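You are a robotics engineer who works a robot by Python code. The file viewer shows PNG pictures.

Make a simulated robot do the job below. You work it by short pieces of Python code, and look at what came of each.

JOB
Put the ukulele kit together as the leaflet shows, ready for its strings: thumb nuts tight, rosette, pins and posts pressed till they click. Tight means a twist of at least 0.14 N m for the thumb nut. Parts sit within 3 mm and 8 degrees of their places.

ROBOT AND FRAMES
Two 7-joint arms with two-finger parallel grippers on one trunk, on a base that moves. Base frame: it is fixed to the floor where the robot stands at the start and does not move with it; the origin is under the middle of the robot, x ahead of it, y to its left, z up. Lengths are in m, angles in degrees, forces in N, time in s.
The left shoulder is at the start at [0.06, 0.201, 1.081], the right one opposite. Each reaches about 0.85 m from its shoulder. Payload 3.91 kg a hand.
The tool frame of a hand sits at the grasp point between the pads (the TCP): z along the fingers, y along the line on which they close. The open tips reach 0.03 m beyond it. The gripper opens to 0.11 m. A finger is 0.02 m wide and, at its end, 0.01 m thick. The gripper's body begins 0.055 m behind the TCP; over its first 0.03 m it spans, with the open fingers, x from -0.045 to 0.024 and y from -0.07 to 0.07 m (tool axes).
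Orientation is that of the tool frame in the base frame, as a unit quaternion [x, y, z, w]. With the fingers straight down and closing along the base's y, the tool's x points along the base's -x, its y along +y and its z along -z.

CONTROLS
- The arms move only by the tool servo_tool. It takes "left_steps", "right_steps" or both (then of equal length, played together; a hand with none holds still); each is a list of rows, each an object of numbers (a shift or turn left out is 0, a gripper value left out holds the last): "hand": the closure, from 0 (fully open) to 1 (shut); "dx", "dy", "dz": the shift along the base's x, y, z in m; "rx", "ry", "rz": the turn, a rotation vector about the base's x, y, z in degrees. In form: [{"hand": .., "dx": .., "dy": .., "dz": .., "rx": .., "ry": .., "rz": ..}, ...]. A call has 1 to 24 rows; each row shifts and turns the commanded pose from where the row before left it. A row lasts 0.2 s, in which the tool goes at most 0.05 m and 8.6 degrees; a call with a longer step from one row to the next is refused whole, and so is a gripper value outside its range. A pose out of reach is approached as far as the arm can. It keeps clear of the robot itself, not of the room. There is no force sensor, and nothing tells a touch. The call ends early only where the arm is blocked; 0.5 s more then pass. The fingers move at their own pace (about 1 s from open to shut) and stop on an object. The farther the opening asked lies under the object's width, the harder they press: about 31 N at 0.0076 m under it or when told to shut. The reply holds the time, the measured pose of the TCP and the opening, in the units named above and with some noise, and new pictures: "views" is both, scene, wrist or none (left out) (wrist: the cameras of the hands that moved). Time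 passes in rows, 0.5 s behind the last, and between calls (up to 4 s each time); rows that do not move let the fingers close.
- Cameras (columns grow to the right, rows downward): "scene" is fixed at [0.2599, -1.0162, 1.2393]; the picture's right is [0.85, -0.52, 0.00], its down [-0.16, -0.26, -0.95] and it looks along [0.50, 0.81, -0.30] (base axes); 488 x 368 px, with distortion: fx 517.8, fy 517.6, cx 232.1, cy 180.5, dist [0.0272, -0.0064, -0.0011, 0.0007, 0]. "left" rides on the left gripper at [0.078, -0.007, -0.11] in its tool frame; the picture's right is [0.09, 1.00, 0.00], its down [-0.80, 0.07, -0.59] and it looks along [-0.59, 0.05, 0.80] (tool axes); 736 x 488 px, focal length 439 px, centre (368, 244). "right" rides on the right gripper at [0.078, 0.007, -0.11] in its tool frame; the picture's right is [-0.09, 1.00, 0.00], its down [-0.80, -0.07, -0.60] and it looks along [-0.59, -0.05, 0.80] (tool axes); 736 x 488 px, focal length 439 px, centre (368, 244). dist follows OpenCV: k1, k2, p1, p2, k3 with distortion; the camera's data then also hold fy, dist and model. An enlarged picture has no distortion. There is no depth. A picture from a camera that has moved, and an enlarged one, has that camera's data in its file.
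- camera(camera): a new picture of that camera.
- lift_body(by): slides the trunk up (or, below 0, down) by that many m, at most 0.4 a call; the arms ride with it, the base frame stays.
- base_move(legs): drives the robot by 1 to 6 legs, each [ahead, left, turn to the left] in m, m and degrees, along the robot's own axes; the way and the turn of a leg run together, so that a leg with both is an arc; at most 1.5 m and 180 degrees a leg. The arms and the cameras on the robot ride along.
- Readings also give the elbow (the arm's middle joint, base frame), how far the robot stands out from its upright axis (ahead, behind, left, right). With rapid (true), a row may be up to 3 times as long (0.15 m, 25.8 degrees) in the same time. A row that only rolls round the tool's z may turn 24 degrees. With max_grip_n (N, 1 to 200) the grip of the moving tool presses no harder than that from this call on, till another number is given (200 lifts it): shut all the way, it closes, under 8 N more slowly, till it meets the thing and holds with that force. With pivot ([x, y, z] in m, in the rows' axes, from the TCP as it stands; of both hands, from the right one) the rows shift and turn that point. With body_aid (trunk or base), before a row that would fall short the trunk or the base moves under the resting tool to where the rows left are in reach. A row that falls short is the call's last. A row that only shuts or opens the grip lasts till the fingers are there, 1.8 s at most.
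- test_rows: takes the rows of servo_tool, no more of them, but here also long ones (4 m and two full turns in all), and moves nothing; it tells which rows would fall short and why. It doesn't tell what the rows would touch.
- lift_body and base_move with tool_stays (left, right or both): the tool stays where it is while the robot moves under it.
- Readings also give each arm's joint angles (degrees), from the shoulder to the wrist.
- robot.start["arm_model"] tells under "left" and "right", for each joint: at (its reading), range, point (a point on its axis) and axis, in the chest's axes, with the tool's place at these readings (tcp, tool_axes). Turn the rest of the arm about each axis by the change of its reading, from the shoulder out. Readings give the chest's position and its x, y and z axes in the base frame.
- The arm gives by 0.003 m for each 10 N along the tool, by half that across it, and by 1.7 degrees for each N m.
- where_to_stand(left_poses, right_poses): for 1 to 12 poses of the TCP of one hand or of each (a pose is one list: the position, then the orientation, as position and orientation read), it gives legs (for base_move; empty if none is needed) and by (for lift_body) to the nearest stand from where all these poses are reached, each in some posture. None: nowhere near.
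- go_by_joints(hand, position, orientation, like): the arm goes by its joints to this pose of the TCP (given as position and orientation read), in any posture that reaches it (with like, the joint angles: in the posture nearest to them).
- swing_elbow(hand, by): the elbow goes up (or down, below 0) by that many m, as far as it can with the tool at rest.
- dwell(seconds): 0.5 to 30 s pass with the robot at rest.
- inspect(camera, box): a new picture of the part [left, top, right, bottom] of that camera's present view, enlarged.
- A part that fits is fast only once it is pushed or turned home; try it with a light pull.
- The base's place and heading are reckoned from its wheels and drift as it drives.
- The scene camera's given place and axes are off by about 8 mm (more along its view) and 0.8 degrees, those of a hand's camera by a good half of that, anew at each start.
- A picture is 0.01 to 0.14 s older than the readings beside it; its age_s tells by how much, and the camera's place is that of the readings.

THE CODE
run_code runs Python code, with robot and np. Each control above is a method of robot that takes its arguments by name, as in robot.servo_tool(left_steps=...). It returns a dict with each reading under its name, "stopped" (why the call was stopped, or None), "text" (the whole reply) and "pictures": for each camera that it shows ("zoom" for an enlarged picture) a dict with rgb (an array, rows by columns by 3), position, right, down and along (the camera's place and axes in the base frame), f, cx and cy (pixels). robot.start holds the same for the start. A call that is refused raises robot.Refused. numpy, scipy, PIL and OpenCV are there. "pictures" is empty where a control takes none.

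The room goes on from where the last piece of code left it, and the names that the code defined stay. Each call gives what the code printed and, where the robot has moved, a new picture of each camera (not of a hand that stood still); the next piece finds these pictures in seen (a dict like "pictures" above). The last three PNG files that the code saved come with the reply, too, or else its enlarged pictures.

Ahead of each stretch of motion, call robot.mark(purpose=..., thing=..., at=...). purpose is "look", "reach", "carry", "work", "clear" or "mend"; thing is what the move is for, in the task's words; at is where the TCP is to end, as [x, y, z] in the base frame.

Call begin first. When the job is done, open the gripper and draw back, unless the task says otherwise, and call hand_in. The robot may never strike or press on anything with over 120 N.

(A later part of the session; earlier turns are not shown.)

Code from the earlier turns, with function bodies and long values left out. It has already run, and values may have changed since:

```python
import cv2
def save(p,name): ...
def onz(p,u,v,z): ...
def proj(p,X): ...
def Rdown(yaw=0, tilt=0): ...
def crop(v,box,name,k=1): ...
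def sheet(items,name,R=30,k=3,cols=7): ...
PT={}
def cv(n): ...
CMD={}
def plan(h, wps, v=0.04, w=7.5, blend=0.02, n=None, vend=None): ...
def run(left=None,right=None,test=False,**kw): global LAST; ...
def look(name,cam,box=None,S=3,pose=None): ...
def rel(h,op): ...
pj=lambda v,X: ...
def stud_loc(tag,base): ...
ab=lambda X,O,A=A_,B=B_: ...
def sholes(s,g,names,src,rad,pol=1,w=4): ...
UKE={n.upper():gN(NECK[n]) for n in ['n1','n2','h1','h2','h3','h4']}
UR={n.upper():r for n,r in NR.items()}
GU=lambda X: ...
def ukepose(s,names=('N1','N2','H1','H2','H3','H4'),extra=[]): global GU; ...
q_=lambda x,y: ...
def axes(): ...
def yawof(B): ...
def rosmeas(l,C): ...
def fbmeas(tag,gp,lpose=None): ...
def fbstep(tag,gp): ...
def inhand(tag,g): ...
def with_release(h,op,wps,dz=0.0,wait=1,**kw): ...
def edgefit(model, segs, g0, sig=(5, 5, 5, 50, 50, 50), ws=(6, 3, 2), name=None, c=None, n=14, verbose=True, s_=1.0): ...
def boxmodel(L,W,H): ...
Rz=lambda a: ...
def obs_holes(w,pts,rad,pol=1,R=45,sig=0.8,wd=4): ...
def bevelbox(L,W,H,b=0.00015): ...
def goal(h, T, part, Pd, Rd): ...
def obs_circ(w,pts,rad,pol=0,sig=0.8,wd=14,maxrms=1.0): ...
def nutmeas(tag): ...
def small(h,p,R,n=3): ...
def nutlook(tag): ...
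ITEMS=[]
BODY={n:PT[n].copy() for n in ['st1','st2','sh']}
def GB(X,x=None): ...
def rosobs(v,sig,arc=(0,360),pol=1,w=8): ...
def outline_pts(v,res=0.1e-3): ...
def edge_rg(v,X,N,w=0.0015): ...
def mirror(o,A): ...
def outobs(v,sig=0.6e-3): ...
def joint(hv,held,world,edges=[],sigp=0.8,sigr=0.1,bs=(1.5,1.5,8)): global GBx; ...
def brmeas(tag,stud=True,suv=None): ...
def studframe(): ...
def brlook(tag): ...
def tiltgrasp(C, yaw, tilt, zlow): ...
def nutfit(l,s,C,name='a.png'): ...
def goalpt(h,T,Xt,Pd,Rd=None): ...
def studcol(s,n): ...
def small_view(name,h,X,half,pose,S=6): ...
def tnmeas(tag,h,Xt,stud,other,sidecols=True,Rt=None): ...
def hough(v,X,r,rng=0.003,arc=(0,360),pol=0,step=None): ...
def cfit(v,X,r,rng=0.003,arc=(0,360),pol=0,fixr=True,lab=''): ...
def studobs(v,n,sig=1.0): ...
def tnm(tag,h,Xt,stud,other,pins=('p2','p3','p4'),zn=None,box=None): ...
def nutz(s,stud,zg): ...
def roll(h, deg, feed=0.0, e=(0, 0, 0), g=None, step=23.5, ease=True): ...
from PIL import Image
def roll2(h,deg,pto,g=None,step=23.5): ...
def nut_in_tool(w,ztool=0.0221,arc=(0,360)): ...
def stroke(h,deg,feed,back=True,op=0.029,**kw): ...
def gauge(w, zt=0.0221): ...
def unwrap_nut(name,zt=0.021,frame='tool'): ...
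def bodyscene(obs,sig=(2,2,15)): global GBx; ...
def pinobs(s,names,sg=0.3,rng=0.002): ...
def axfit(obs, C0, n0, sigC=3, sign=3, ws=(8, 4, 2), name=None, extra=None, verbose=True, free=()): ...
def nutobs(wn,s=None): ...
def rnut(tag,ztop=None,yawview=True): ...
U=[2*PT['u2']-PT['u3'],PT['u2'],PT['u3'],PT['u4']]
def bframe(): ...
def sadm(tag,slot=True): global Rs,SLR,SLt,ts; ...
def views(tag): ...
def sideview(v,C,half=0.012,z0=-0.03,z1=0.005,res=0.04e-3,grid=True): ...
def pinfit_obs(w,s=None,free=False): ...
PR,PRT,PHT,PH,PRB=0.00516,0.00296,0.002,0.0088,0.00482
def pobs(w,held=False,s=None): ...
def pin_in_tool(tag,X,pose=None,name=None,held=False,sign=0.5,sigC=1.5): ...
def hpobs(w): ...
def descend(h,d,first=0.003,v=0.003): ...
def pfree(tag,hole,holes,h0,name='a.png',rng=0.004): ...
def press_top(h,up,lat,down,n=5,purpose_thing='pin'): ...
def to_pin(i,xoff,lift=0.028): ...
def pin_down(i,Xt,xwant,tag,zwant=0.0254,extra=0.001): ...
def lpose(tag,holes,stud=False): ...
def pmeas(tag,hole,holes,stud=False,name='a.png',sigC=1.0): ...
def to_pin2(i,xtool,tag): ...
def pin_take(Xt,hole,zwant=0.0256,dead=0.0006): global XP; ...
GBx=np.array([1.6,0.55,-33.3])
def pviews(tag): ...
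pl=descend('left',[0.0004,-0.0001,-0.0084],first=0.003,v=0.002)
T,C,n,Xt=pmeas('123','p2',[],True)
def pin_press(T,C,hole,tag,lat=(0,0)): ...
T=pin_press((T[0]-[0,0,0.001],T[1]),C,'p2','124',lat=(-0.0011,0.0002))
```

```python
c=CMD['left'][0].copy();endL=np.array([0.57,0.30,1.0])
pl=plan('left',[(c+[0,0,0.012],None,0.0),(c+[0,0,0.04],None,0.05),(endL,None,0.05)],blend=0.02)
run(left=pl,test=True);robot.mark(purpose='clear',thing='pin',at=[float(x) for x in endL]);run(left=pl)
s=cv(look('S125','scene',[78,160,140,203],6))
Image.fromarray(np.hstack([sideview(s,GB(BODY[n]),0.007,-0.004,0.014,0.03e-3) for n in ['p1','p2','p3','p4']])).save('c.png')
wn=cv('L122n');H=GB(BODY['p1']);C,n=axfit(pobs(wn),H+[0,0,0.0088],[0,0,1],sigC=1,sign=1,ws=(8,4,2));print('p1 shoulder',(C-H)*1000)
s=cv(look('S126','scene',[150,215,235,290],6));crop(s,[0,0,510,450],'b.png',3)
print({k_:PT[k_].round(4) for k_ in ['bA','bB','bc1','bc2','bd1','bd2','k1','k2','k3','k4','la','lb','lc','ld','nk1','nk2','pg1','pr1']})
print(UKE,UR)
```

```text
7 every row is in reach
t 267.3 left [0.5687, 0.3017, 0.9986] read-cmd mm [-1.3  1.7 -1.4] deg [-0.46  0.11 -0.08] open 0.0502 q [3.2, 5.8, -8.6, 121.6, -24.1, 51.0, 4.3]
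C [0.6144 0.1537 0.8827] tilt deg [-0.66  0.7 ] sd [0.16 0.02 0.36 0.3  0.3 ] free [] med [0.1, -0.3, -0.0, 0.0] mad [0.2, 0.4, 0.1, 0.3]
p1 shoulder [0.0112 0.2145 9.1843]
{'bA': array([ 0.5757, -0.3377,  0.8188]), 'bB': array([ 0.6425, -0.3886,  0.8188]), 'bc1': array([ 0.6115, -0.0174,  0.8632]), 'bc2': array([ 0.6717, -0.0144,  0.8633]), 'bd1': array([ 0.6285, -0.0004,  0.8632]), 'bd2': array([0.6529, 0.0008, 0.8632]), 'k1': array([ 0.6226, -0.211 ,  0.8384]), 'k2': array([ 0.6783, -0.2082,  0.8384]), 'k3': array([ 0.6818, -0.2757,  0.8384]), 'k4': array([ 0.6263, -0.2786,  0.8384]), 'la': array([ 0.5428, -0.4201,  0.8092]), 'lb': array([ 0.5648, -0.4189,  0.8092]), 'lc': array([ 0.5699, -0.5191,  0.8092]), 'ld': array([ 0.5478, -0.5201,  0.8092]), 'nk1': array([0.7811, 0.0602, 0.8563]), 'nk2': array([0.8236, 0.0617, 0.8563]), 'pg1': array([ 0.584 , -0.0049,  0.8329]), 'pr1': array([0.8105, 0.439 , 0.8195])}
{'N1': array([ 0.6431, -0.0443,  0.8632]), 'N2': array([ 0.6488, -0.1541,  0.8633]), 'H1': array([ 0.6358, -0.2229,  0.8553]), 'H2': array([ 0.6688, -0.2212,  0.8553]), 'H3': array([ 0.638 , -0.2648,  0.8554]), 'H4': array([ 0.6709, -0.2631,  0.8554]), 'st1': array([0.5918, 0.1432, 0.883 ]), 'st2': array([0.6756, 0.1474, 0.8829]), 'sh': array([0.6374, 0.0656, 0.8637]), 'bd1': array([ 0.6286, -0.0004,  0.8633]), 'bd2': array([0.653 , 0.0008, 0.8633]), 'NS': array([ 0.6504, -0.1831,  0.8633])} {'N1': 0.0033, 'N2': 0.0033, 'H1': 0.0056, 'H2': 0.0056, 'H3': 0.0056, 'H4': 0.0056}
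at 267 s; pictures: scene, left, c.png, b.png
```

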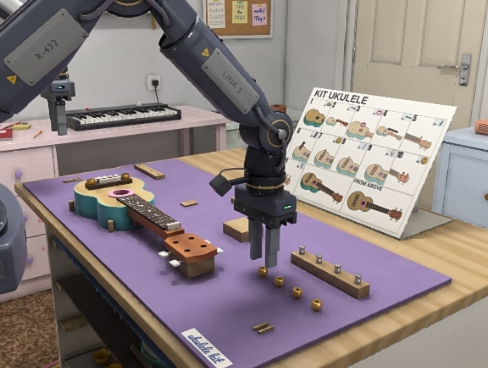

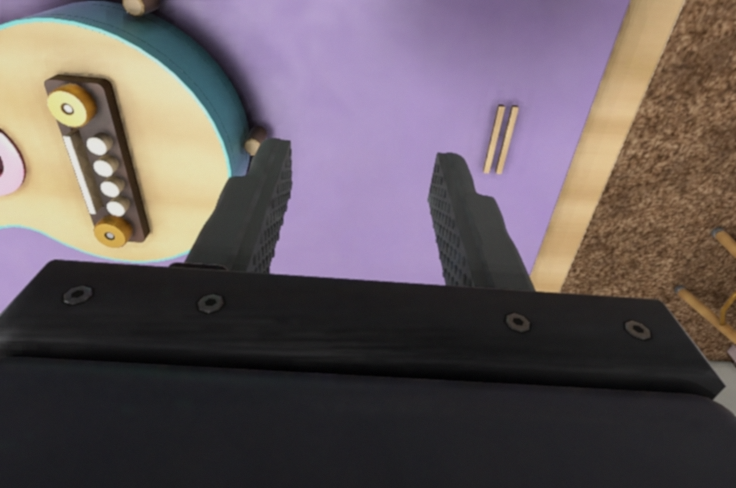

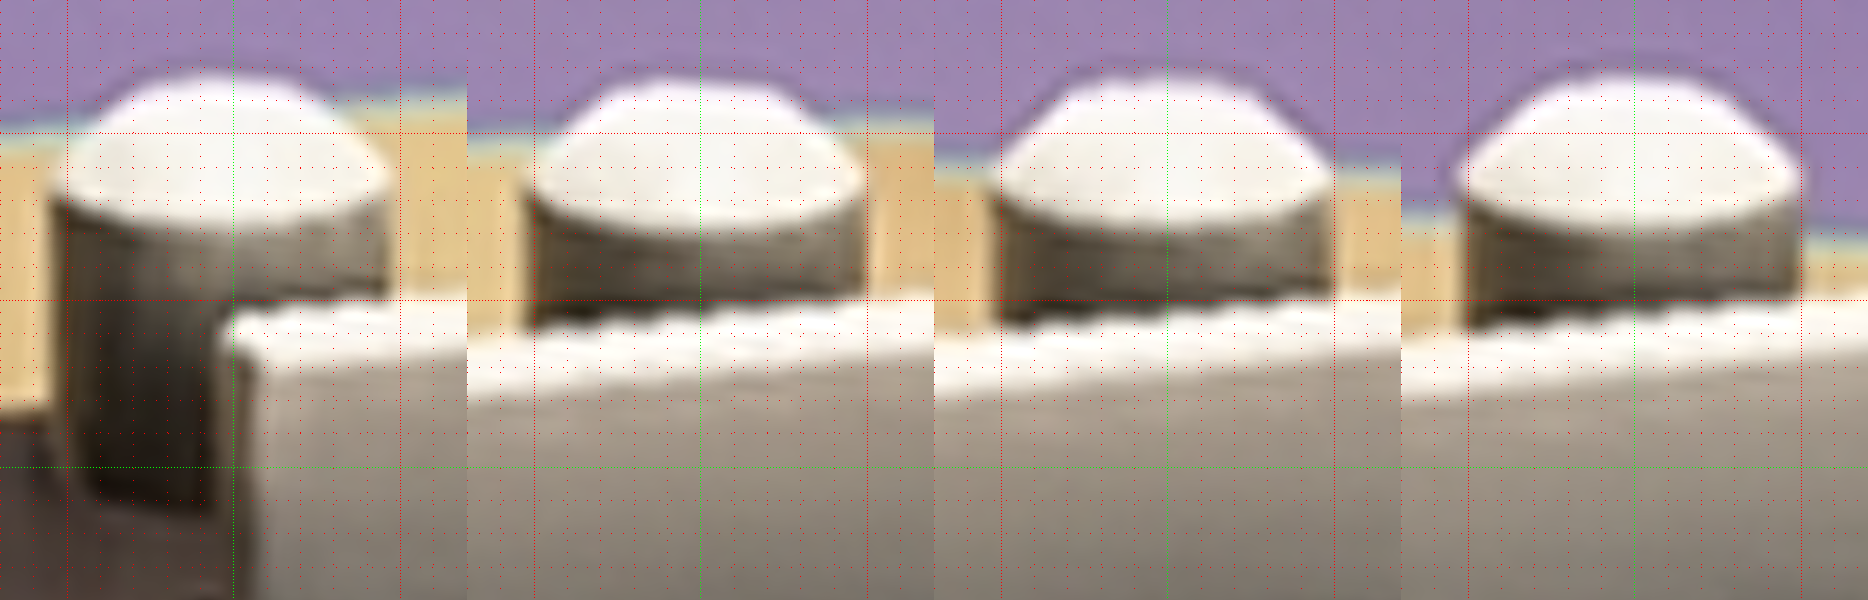

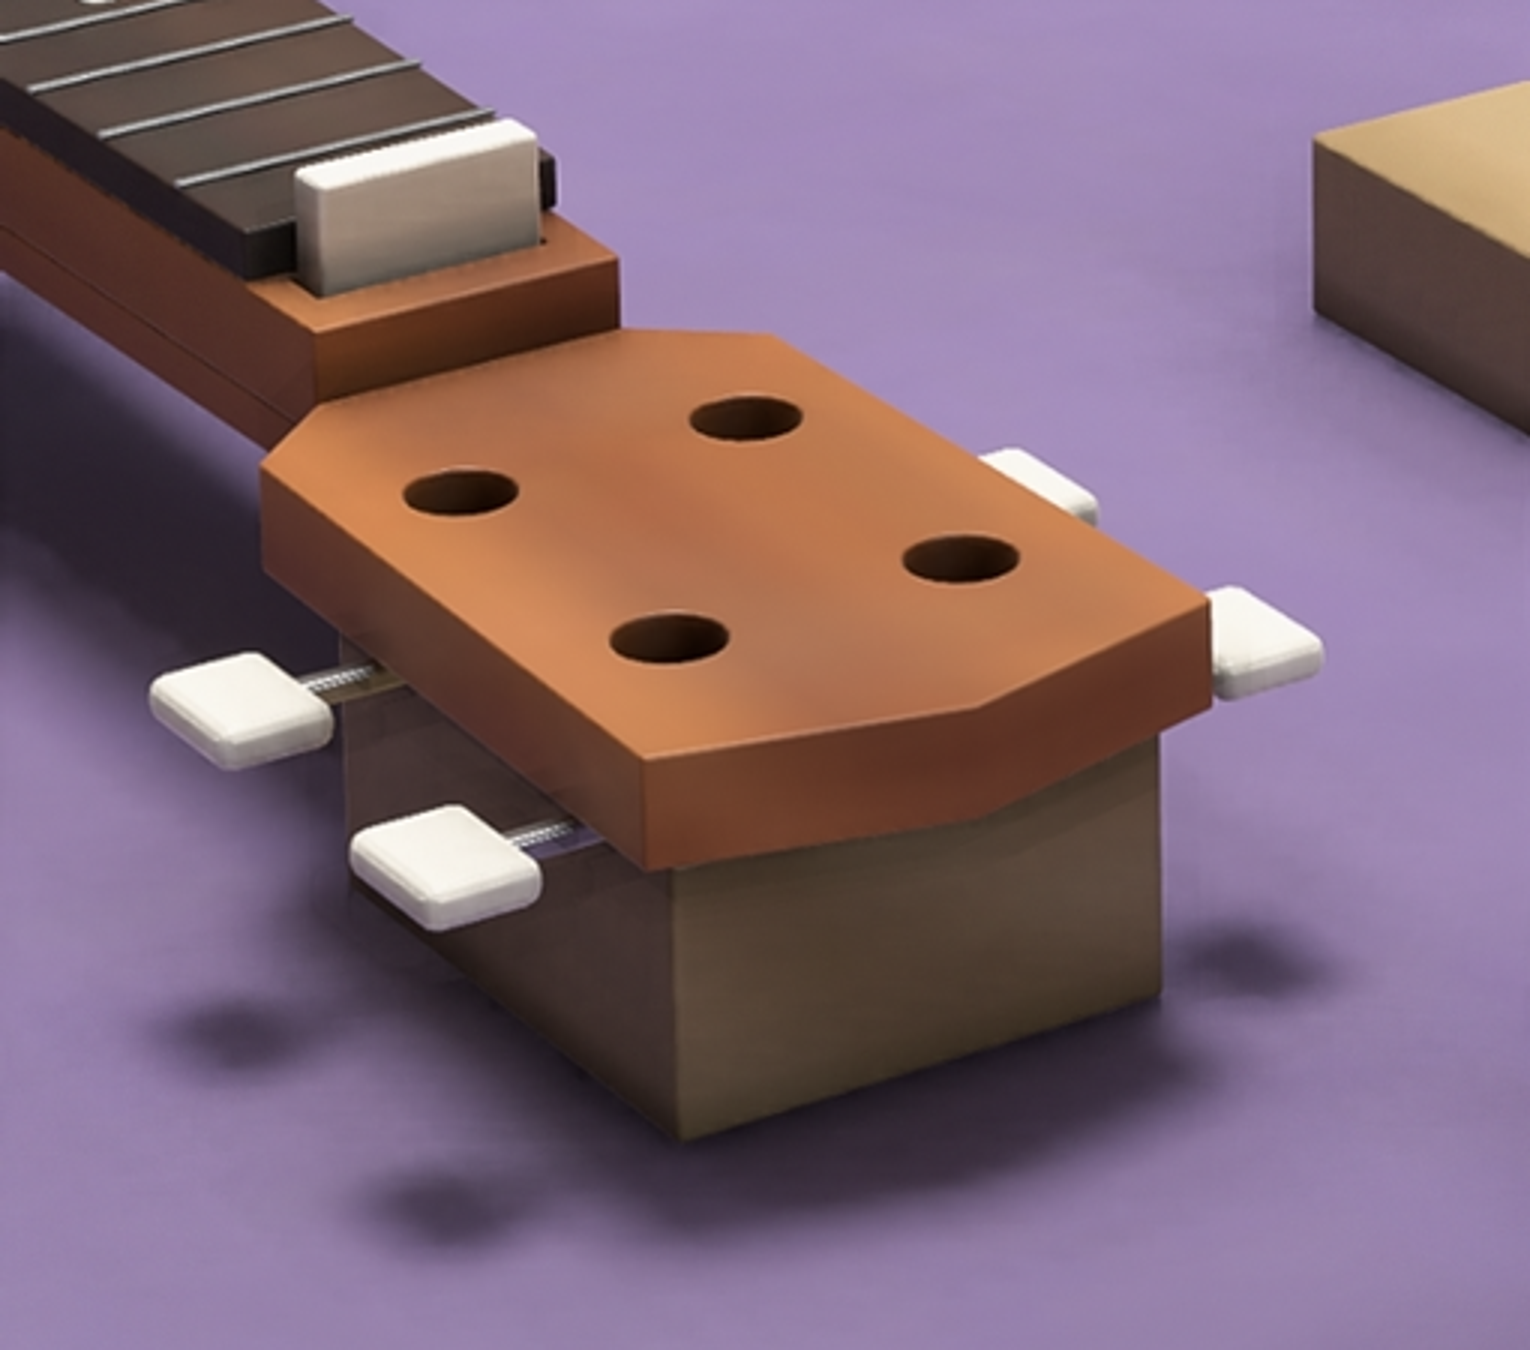

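```python
s=cv('S126');HZ=0.8553
HH={}
for n,uv in zip(['H1','H2','H3','H4'],[(461,492),(747,417),(669,637),(961,559)]):
    X=onz(s,uv[0]/3-.33,uv[1]/3-.33,HZ);m=cfit(s,X,0.0056,rng=0.001,pol=1,fixr=False,lab=n);HH[n]=m['C'];print(n,m['C'].round(4),round(m['r']*1000,2),'by body',GB(UKE[n]).round(4))
ITEMS.clear()
print('block',[onz(s,u/3-.33,v_/3-.33,0.8088).round(4) for u,v_ in [(682,1142),(1162,993),(352,893)]])
w=cv(look('R127','right',[0,0,736,300],2));save(w,'a.png')
w2=cv(look('R127h','right',[520,0,736,110],6,pose='R127'));save(w2,'b.png')
w=cv(look('L127','left',[20,50,180,270],5));save(w,'c.png')
```

```text
H1 [ 0.6313 -0.2231  0.8553] 5.69 by body [ 0.6252 -0.2223  0.8553]
H2 [ 0.6643 -0.2215  0.8553] 5.69 by body [ 0.6582 -0.2217  0.8553]
H3 [ 0.6334 -0.265   0.8553] 5.71 by body [ 0.626  -0.2642  0.8554]
H4 [ 0.6664 -0.2634  0.8553] 5.71 by body [ 0.659  -0.2637  0.8554]
block [array([ 0.6269, -0.278 ,  0.8088]), array([ 0.6821, -0.2751,  0.8088]), array([ 0.6227, -0.2124,  0.8088])]
at 267 s; pictures: a.png, b.png, c.png
```

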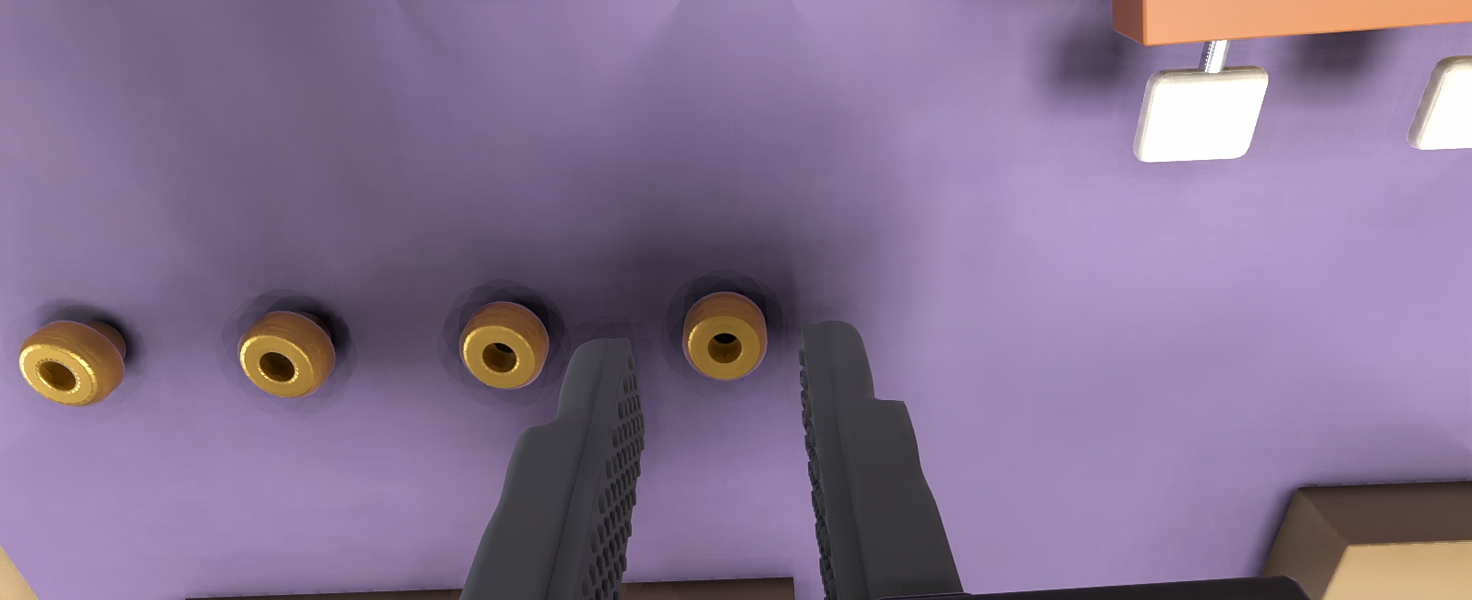

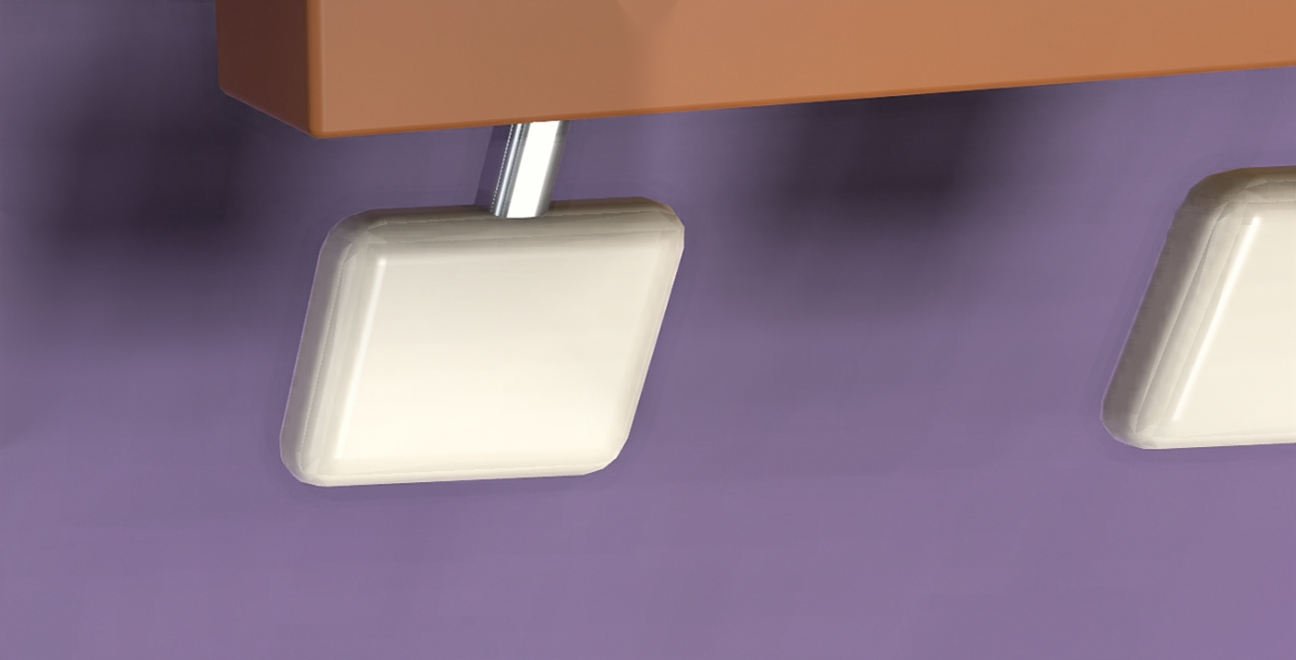

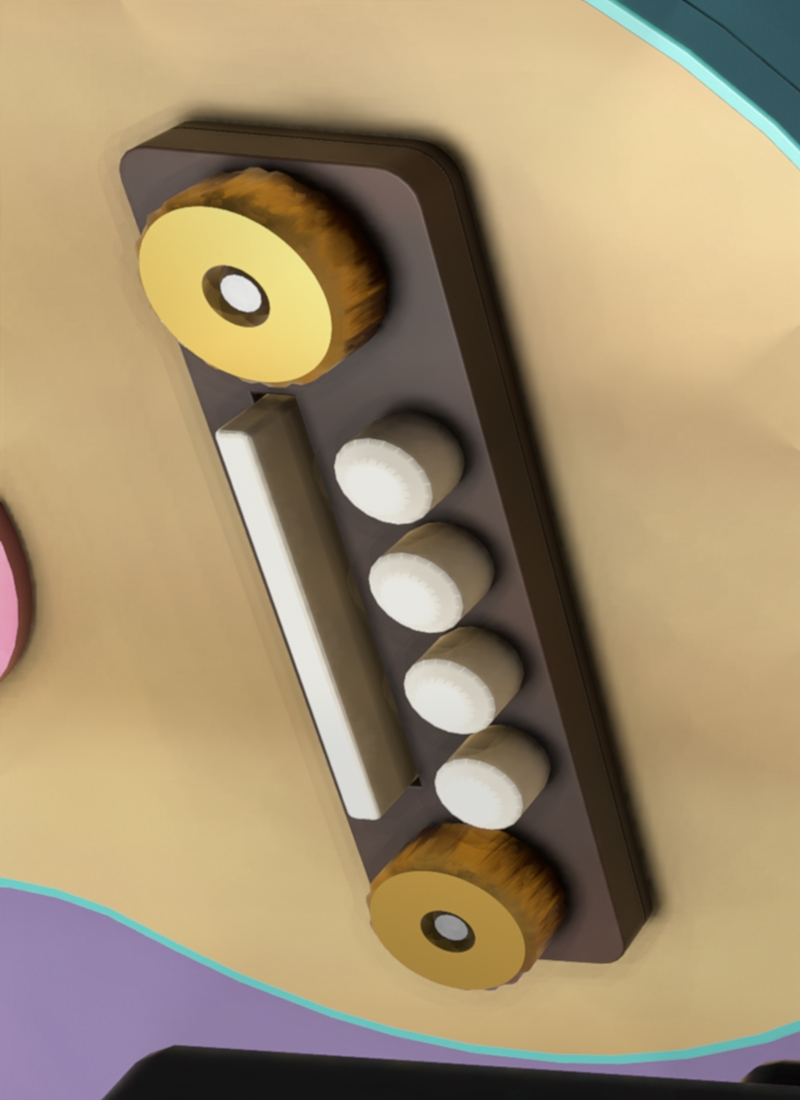

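```python
def body_now(tag,show=None):
    s=cv(look('S'+tag+'b','scene',[78,160,140,203],6))
    ob=[rosobs(s,0.3,w=10)]
    for n in ['st1','st2']:
        X=BODY[n].copy();X[2]=0.8841
        ob.append((s,X,cfit(s,GB(X),0.00337,rng=0.003,pol=1,lab=n)['uv'],0.3))
    bodyscene(ob,sig=(3,3,30))
    if show: sheet(ITEMS,show,R=40,k=3,cols=6)
    ITEMS.clear()
def head_now(tag,names=('H1','H2','H3','H4'),shift=(0,0),box=[150,215,235,290]):
    s=cv(look('S'+tag+'h','scene',box,6));out={}
    for n in names:
        m=cfit(s,HH[n]+np.r_[shift,0],0.0057,rng=0.004,pol=1,lab=n);out[n]=m['C']
        print(n,m['C'].round(4),round(m['rms'],2),end='; ')
    print();ITEMS.clear();return s,out
def misalign(H):
    # lateral offset of the head's holes from where the body's line puts them
    o={n:(H[n]-GB(UKE[n]))*1000 for n in H};print('head minus body line mm',{n:o[n][:2].round(1).tolist() for n in o})
g0=GBx.copy();body_now('128','a.png');print(g0)
print('UKE vs BODY',[(UKE[n]-BODY[n]).round(4) for n in ['st1','st2','sh']])
misalign(HH)
s=cv('S126');E=[onz(s,u/3-.33,v_/3-.33,HZ) for u,v_ in [(261,464),(645,760),(772,334),(1211,600)]];print(np.round(E,4))
s=cv(look('S128j','scene',[95,180,185,245],6));crop(s,[0,0,540,390],'b.png',3)
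```

```text
body [  1.24   1.09 -27.49] sd [0.11 0.22 1.68] [-0.8 -1.   1.7  1.2 -0.9  0.3]
[  1.536    0.4678 -32.9   ]
UKE vs BODY [array([ 0.0001, -0.    ,  0.0001]), array([ 0.    , -0.    ,  0.0001]), array([0.0001, 0.    , 0.0001])]
head minus body line mm {'H1': [4.4, -1.4], 'H2': [4.4, -0.6], 'H3': [5.4, -1.3], 'H4': [5.4, -0.5]}
[[ 0.6173 -0.2062  0.8553]
 [ 0.6192 -0.2879  0.8553]
 [ 0.6768 -0.2034  0.8553]
 [ 0.6825 -0.2847  0.8553]]
at 267 s; pictures: a.png, b.png
```

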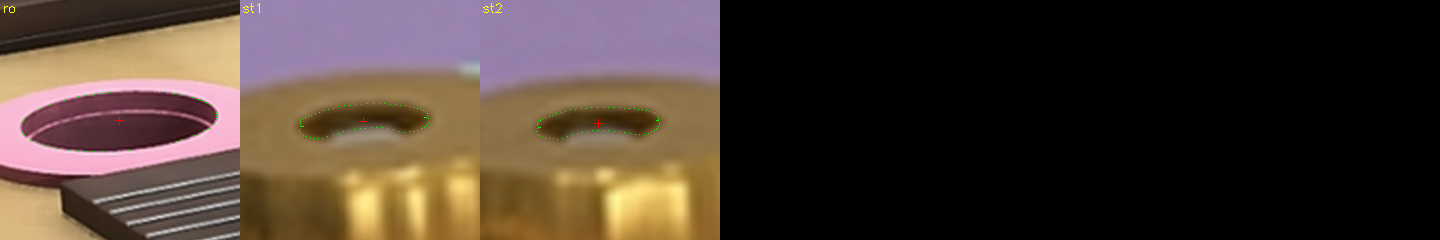

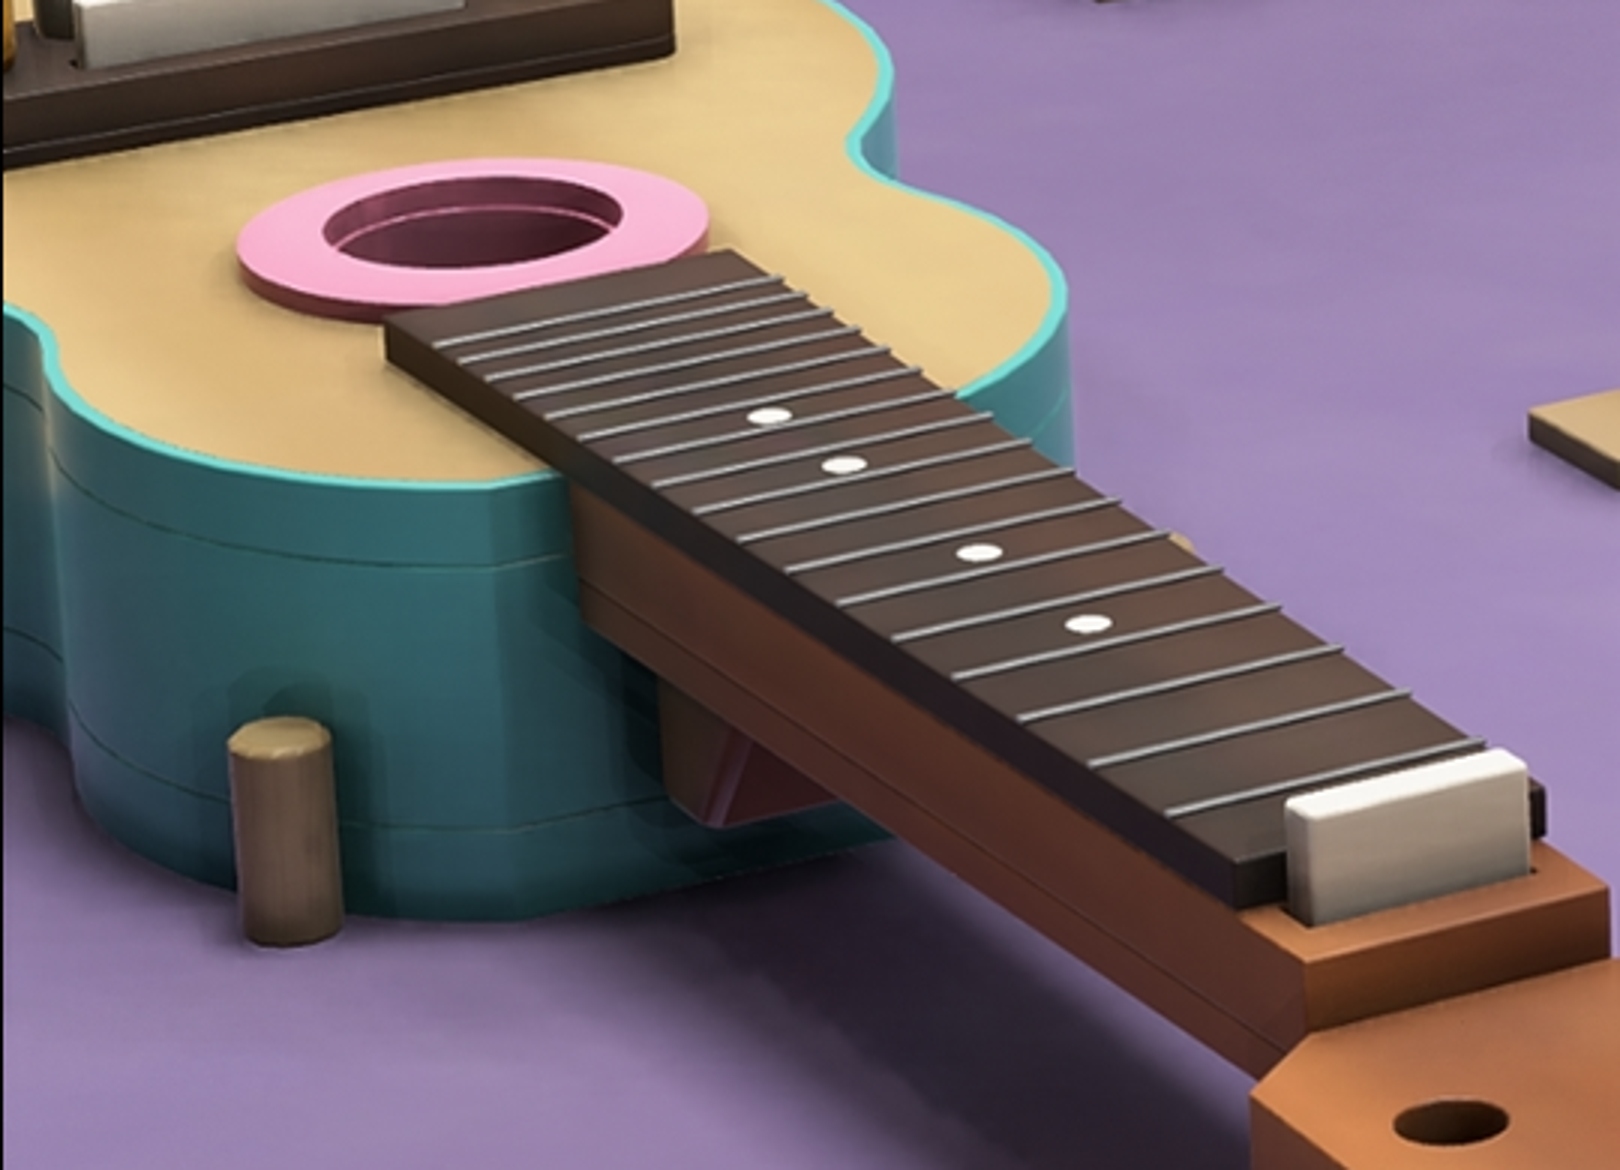

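```python
GBx=np.array([1.54,0.47,-33.0]);GB0=GBx.copy();SREF=cv('S128b')
def gray(v): return cv2.GaussianBlur(cv2.cvtColor(v['rgb'],cv2.COLOR_RGB2GRAY).astype(np.float32),(0,0),0.8)
def track(ref,s,X,Xn,half):
    u0=proj(ref,X);u1=proj(s,Xn);a=cv2.getRectSubPix(gray(ref),(2*half[0]+1,2*half[1]+1),tuple(map(float,u0)));g=gray(s)
    b=cv2.getRectSubPix(g,(2*half[0]+25,2*half[1]+17),tuple(map(float,u1)));r=cv2.matchTemplate(b,a,cv2.TM_CCOEFF_NORMED);j,i=np.unravel_index(r.argmax(),r.shape)
    M=np.array([[1,0,u1[0]+i-12-half[0]],[0,1,u1[1]+j-8-half[1]]],np.float32)
    cc,M=cv2.findTransformECC(a,g,M,cv2.MOTION_TRANSLATION,(3,60,1e-5),None,1);return M[:,2]+half,cc
TR=[(BODY['ro'],(56,22)),(np.r_[BODY['st1'][:2],0.882],(30,20)),(np.r_[BODY['st2'][:2],0.882],(30,20)),(np.r_[BODY['p2'][:2],0.883],(14,10)),(np.r_[BODY['p3'][:2],0.883],(14,10))]
def body_now(tag):
    s=cv(look('S'+tag+'b','scene',[78,160,140,203],6));ob=[];cs=[]
    for X,half in TR:
        uv,cc=track(SREF,s,GB(X,GB0),GB(X),np.array(half));ob.append((s,X,uv,0.15));cs.append(round(cc,2))
    bodyscene(ob,sig=(4,4,40));print(cs)
body_now('129');misalign(HH)
HC=np.mean([HH[n] for n in HH],0);RH=Rdown(92.85);ER=np.array([-0.0017,0.0002,-0.0022])
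g=np.r_[HC[:2],HZ-0.007+0.0307]-ER
c=CMD['right'][0].copy()
pl=plan('right',[(c+[0,0,0.02],None,0.073),(g+[0.02,-0.02,0.028],RH,None),(g+[0,0,0.02],RH,None),(g,RH,None)],blend=0.012)
run(right=pl,test=True);print(g,HC)
```

```text
body [  1.54   0.48 -32.96] sd [0.04 0.09 0.74] [ 0.   0.  -0.1  0.1  0.  -0.  -0.  -0.1  0.  -0. ]
[1.0, 1.0, 1.0, 1.0, 1.0]
head minus body line mm {'H1': [6.1, -0.9], 'H2': [6.1, 0.1], 'H3': [7.4, -0.8], 'H4': [7.3, 0.2]}
15 every row is in reach
[ 0.6505 -0.2435  0.8812] [ 0.6488 -0.2433  0.8553]
at 267 s; pictures: scene, 1437_zoom.png
```

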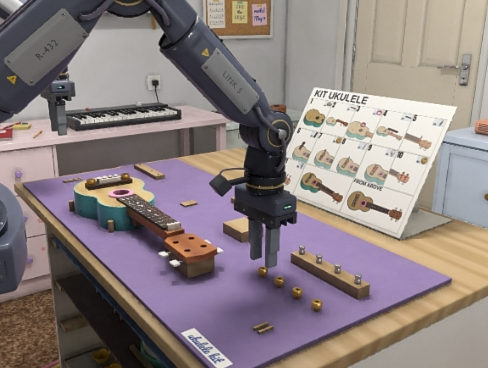

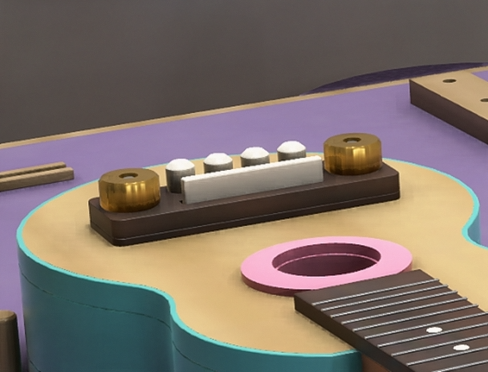

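```python
robot.mark(purpose='mend',thing='neck',at=[float(x) for x in g])
run(right=pl)
w=cv(look('R130','right',[60,0,680,320],2));save(w,'a.png')
s,H=head_now('130',('H2','H3'));crop(s,[0,0,510,450],'b.png',2)
print(w['tcp'][0],(w['tcp'][0]-HC)*1000)
```

```text
t 270.7 right [0.6477, -0.2416, 0.8786] read-cmd mm [-2.8  1.9 -2.6] deg [ 0.48  0.34 -0.1 ] open 0.0732 q [13.5, 35.4, 9.4, 112.7, -43.0, 38.5, -63.3]
H2 [ 0.6643 -0.2215  0.8553] 0.11; H3 [ 0.6334 -0.265   0.8553] 0.19; 
[ 0.6479 -0.2419  0.8794] [-0.8887  1.4125 24.0757]
at 271 s; pictures: scene, right, a.png, b.png
```

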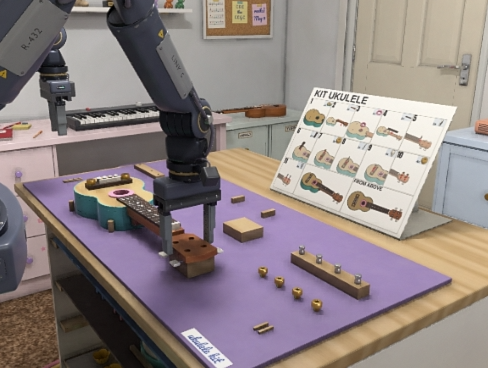

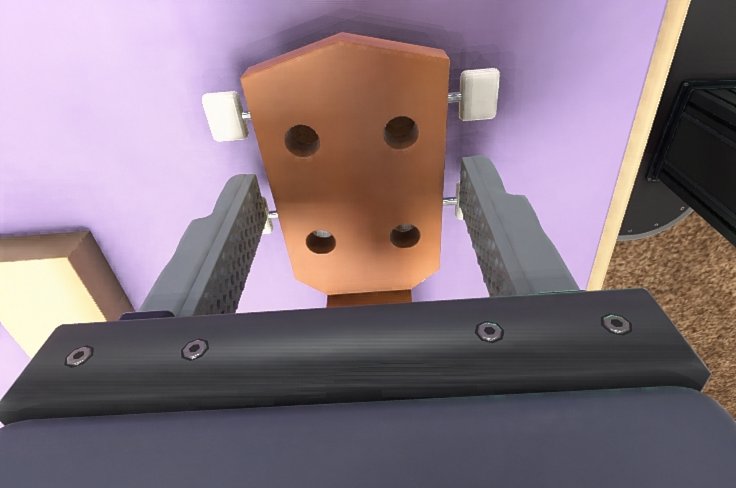

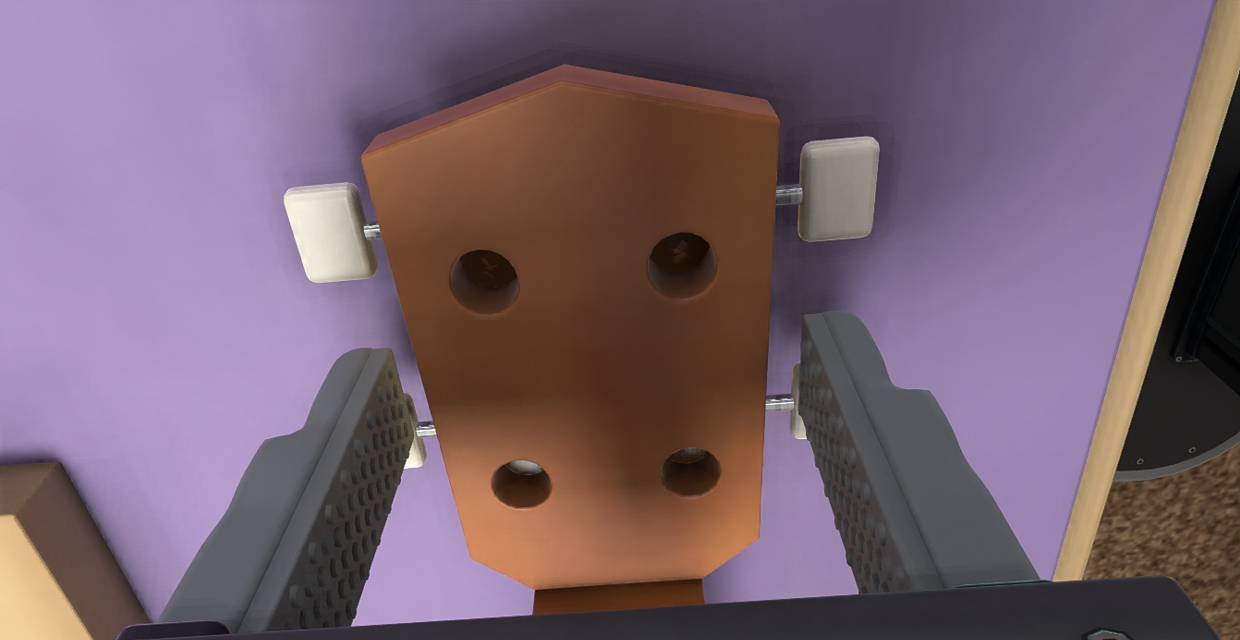

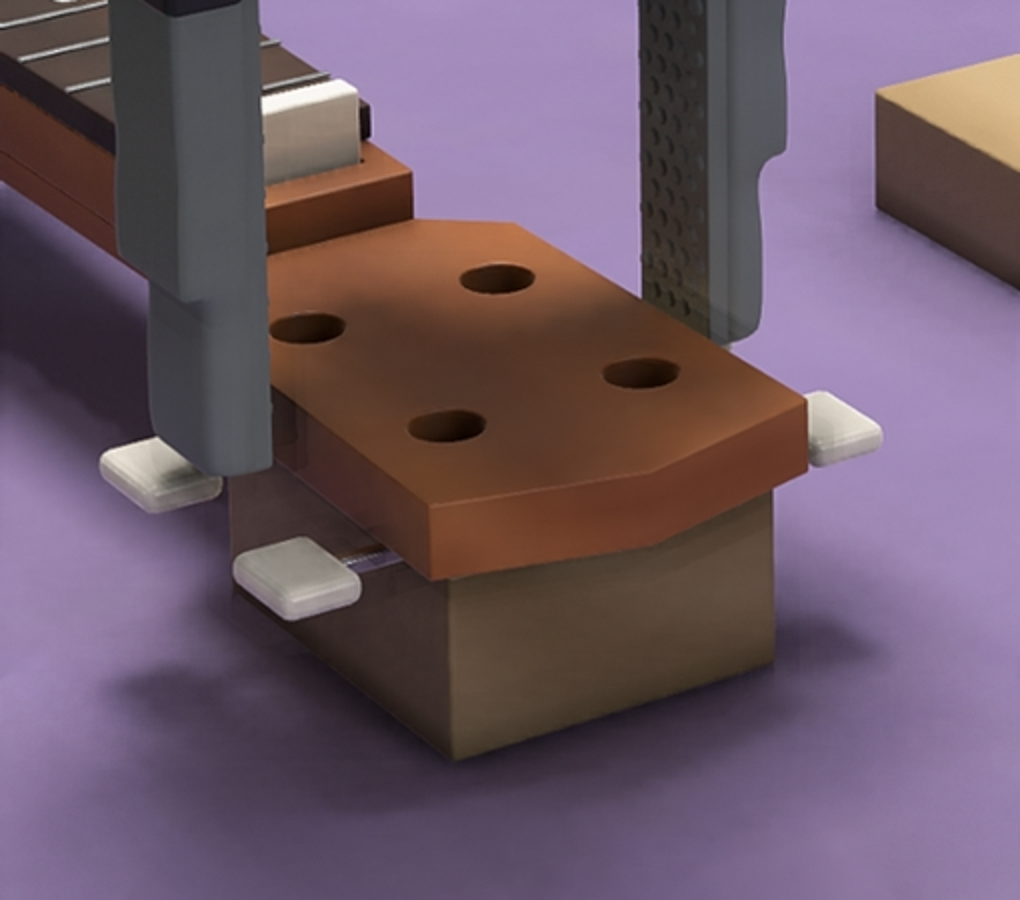

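```python
A_=np.array([np.cos(np.radians(2.85)),np.sin(np.radians(2.85)),0])
c=CMD['right'][0].copy();g=c+A_*0.013
robot.mark(purpose='mend',thing='neck',at=[float(x) for x in g])
run(right=plan('right',[(g,None,None)],v=0.004))
s,H=head_now('131',('H2','H3','H4'),shift=(0.007,0.0003));crop(s,[0,0,510,450],'b.png',2)
body_now('131');misalign(H)
```

```text
t 272.0 right [0.6622, -0.2411, 0.879] read-cmd mm [-1.3  1.7 -2.2] deg [ 0.39  0.42 -0.1 ] open 0.0732 q [13.6, 36.8, 9.9, 109.7, -42.0, 40.2, -64.4]
H2 [ 0.6711 -0.2209  0.8553] 0.13; H3 [ 0.6411 -0.265   0.8553] 0.19; H4 [ 0.674  -0.2628  0.8553] 0.28; 
body [  1.67   0.54 -16.25] sd [0.04 0.09 0.74] [ 0.   0.4 -0.5  0.3 -0.9 -0.5  0.7 -0.   0.7 -0.2]
[1.0, 1.0, 1.0, 1.0, 1.0]
head minus body line mm {'H2': [6.7, 0.3], 'H3': [8.1, -0.7], 'H4': [8.0, 0.3]}
at 272 s; pictures: scene, right, b.png
```

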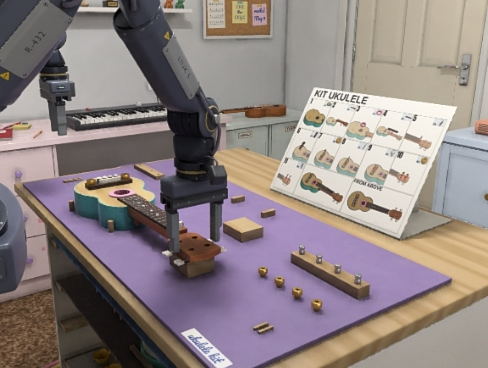

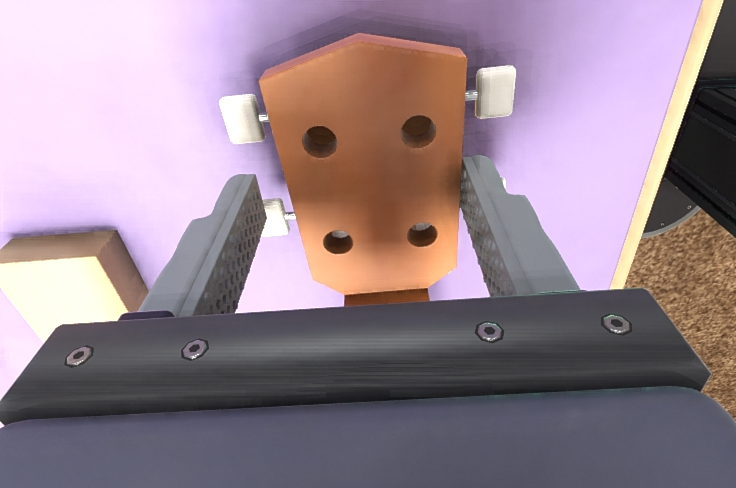

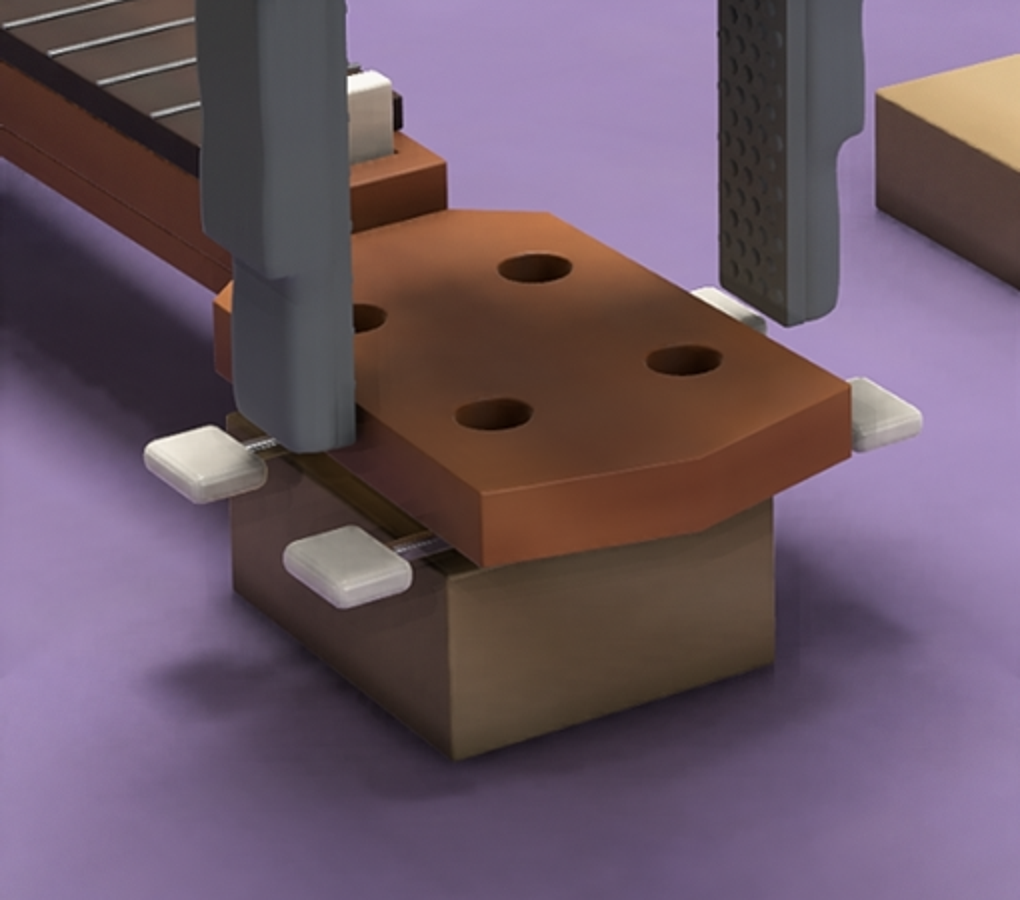

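```python
c=CMD['right'][0].copy();g=c+A_*0.005
run(right=plan('right',[(g,None,None)],v=0.004))
s,H=head_now('132',('H2','H3','H4'),shift=(0.012,0.0005))
body_now('132');misalign(H)
off=np.mean([(H['H2']-GB(UKE['H2']))[0],(H['H3']-GB(UKE['H3']))[0]]);print(off)
g=g-A_*(0.0114+off-0.0012)
robot.mark(purpose='mend',thing='neck',at=[float(x) for x in g])
run(right=plan('right',[(g,None,None)],v=0.006))
s,H=head_now('133',('H1','H3','H4'),shift=(0.0055,0.0002));crop(s,[0,0,510,450],'b.png',2)
body_now('133');misalign(H)
```

```text
t 272.9 right [0.6677, -0.2412, 0.88] read-cmd mm [-0.8  1.4 -1.2] deg [ 0.48  0.34 -0.1 ] open 0.0731 q [13.6, 37.3, 10.1, 108.5, -41.8, 40.7, -64.9]
H2 [ 0.6766 -0.2204  0.8553] 0.15; H3 [ 0.6472 -0.2649  0.8553] 0.2; H4 [ 0.6801 -0.2623  0.8553] 0.23; 
body [ 1.78  0.51 -2.15] sd [0.04 0.09 0.74] [-0.2 -0.  -0.6  0.9 -1.5 -0.7  0.9  0.2  1.4 -0.3]
[1.0, 0.99, 0.99, 1.0, 1.0]
head minus body line mm {'H2': [6.8, 0.4], 'H3': [8.3, -0.7], 'H4': [8.2, 0.4]}
0.007567252958370296
t 274.3 right [0.6492, -0.2414, 0.8799] read-cmd mm [-1.6  2.1 -1.3] deg [ 0.48  0.34 -0.1 ] open 0.0733 q [13.6, 35.4, 9.4, 112.4, -42.7, 38.7, -63.5]
H1 [ 0.6375 -0.2227  0.8553] 0.14; H3 [ 0.6397 -0.2647  0.8553] 0.2; H4 [ 0.6727 -0.263   0.8553] 0.22; 
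body [ 1.78  0.54 -1.83] sd [0.04 0.09 0.74] [-0.2  0.1 -0.7  1.  -1.2 -0.8  1.1  0.3  1.  -0.6]
[1.0, 0.99, 0.99, 1.0, 1.0]
head minus body line mm {'H1': [0.6, -0.4], 'H3': [0.7, -0.5], 'H4': [0.7, -0.4]}
at 274 s; pictures: scene, right, b.png
```

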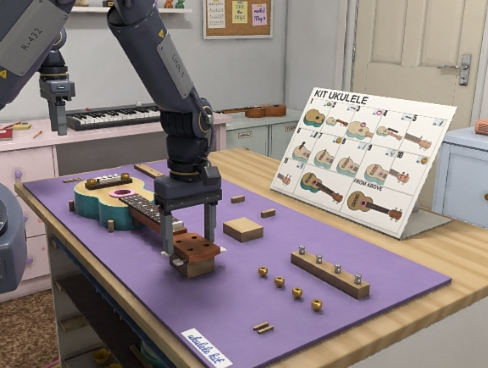

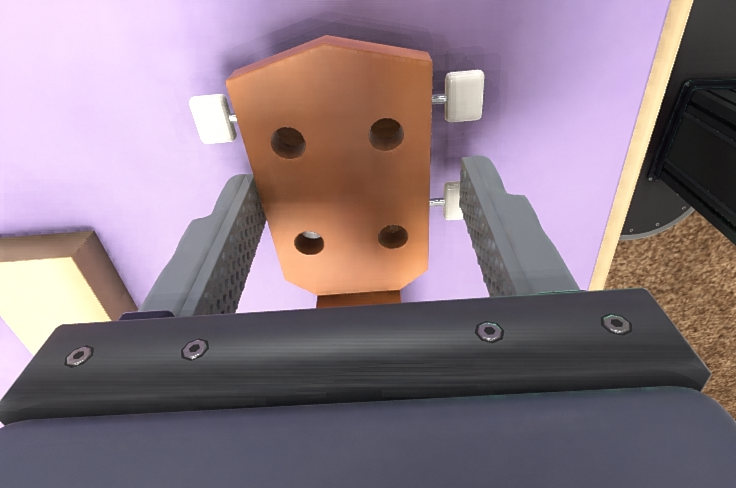

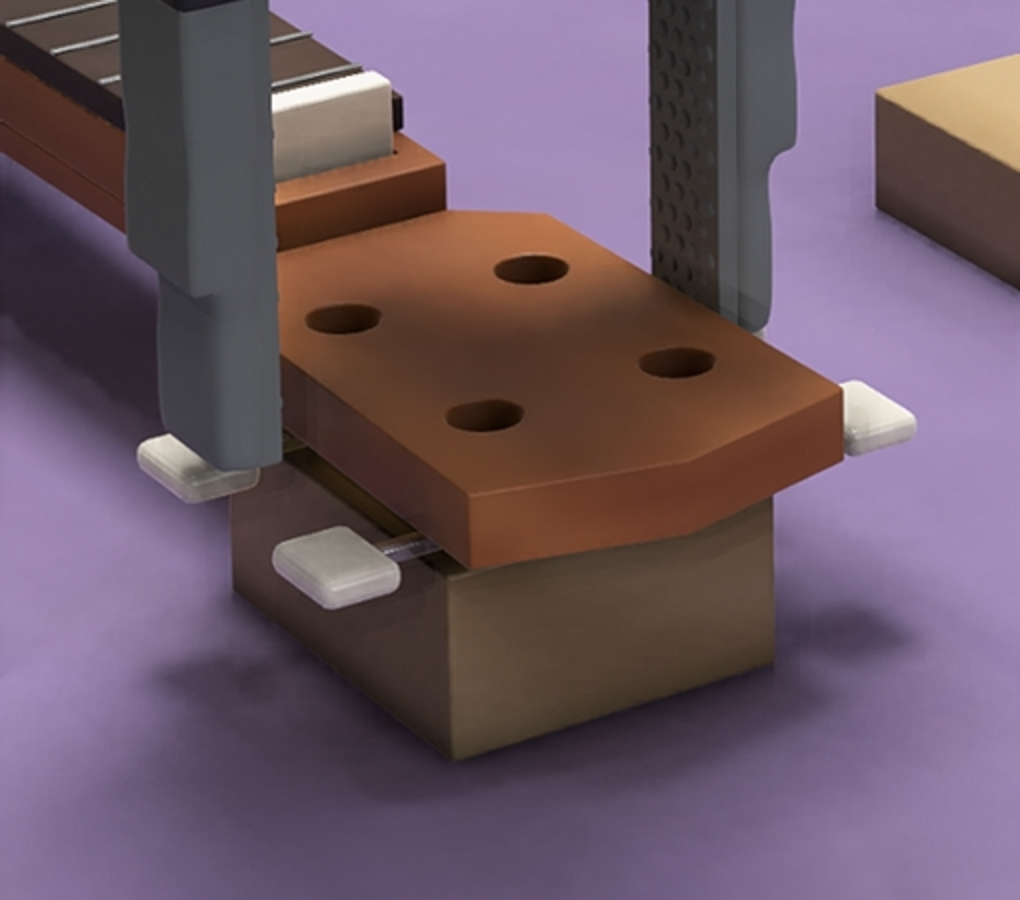

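```python
print('body now vs first survey',((GB(BODY['st1'])-PT['st1'])*1000).round(1),((GB(BODY['sh'])-PT['sh'])*1000).round(1))
HH={n:GB(UKE[n])+[0.0007,-0.00045,0] for n in HH}
ERB=np.array([-0.0018,0.0010,-0.0024]);BZ=0.0235
def to_bush(i,first):
    g=U[i]+[0,0,BZ]-ERB
    pl=plan('right',first+[(g+[-0.012,0.012,0.045],None,0.028),(g+[0,0,0.026],None,0.028),(g+[0,0,0.012],None,0.028)],blend=0.012)
    pl+=[(g+[0,0,0.005],)+pl[-1][1:],(g,)+pl[-1][1:]]
    return g,pl
c=CMD['right'][0].copy()
g,pl=to_bush(0,[(c+[0.003,0,0.004],None,0.073),(c+[0.004,0,0.024],None,0.073)])
run(right=pl,test=True);robot.mark(purpose='reach',thing='bushing',at=[float(x) for x in g]);run(right=pl)
w=cv(look('R134','right',[300,130,420,240],6));save(w,'a.png')
s=cv(look('S134','scene',[235,235,295,295],6));crop(s,[0,0,360,360],'b.png',3)
```

```text
body now vs first survey [ 1.9  0.5 -0. ] [1.7 0.5 0. ]
9 every row is in reach
t 276.5 right [0.7422, -0.3405, 0.8492] read-cmd mm [-1.6  0.7 -1.6] deg [ 0.32  0.17 -0.1 ] open 0.0282 q [24.3, 47.2, 10.8, 86.6, -38.0, 47.2, -83.8]
at 277 s; pictures: scene, right, a.png, b.png
```

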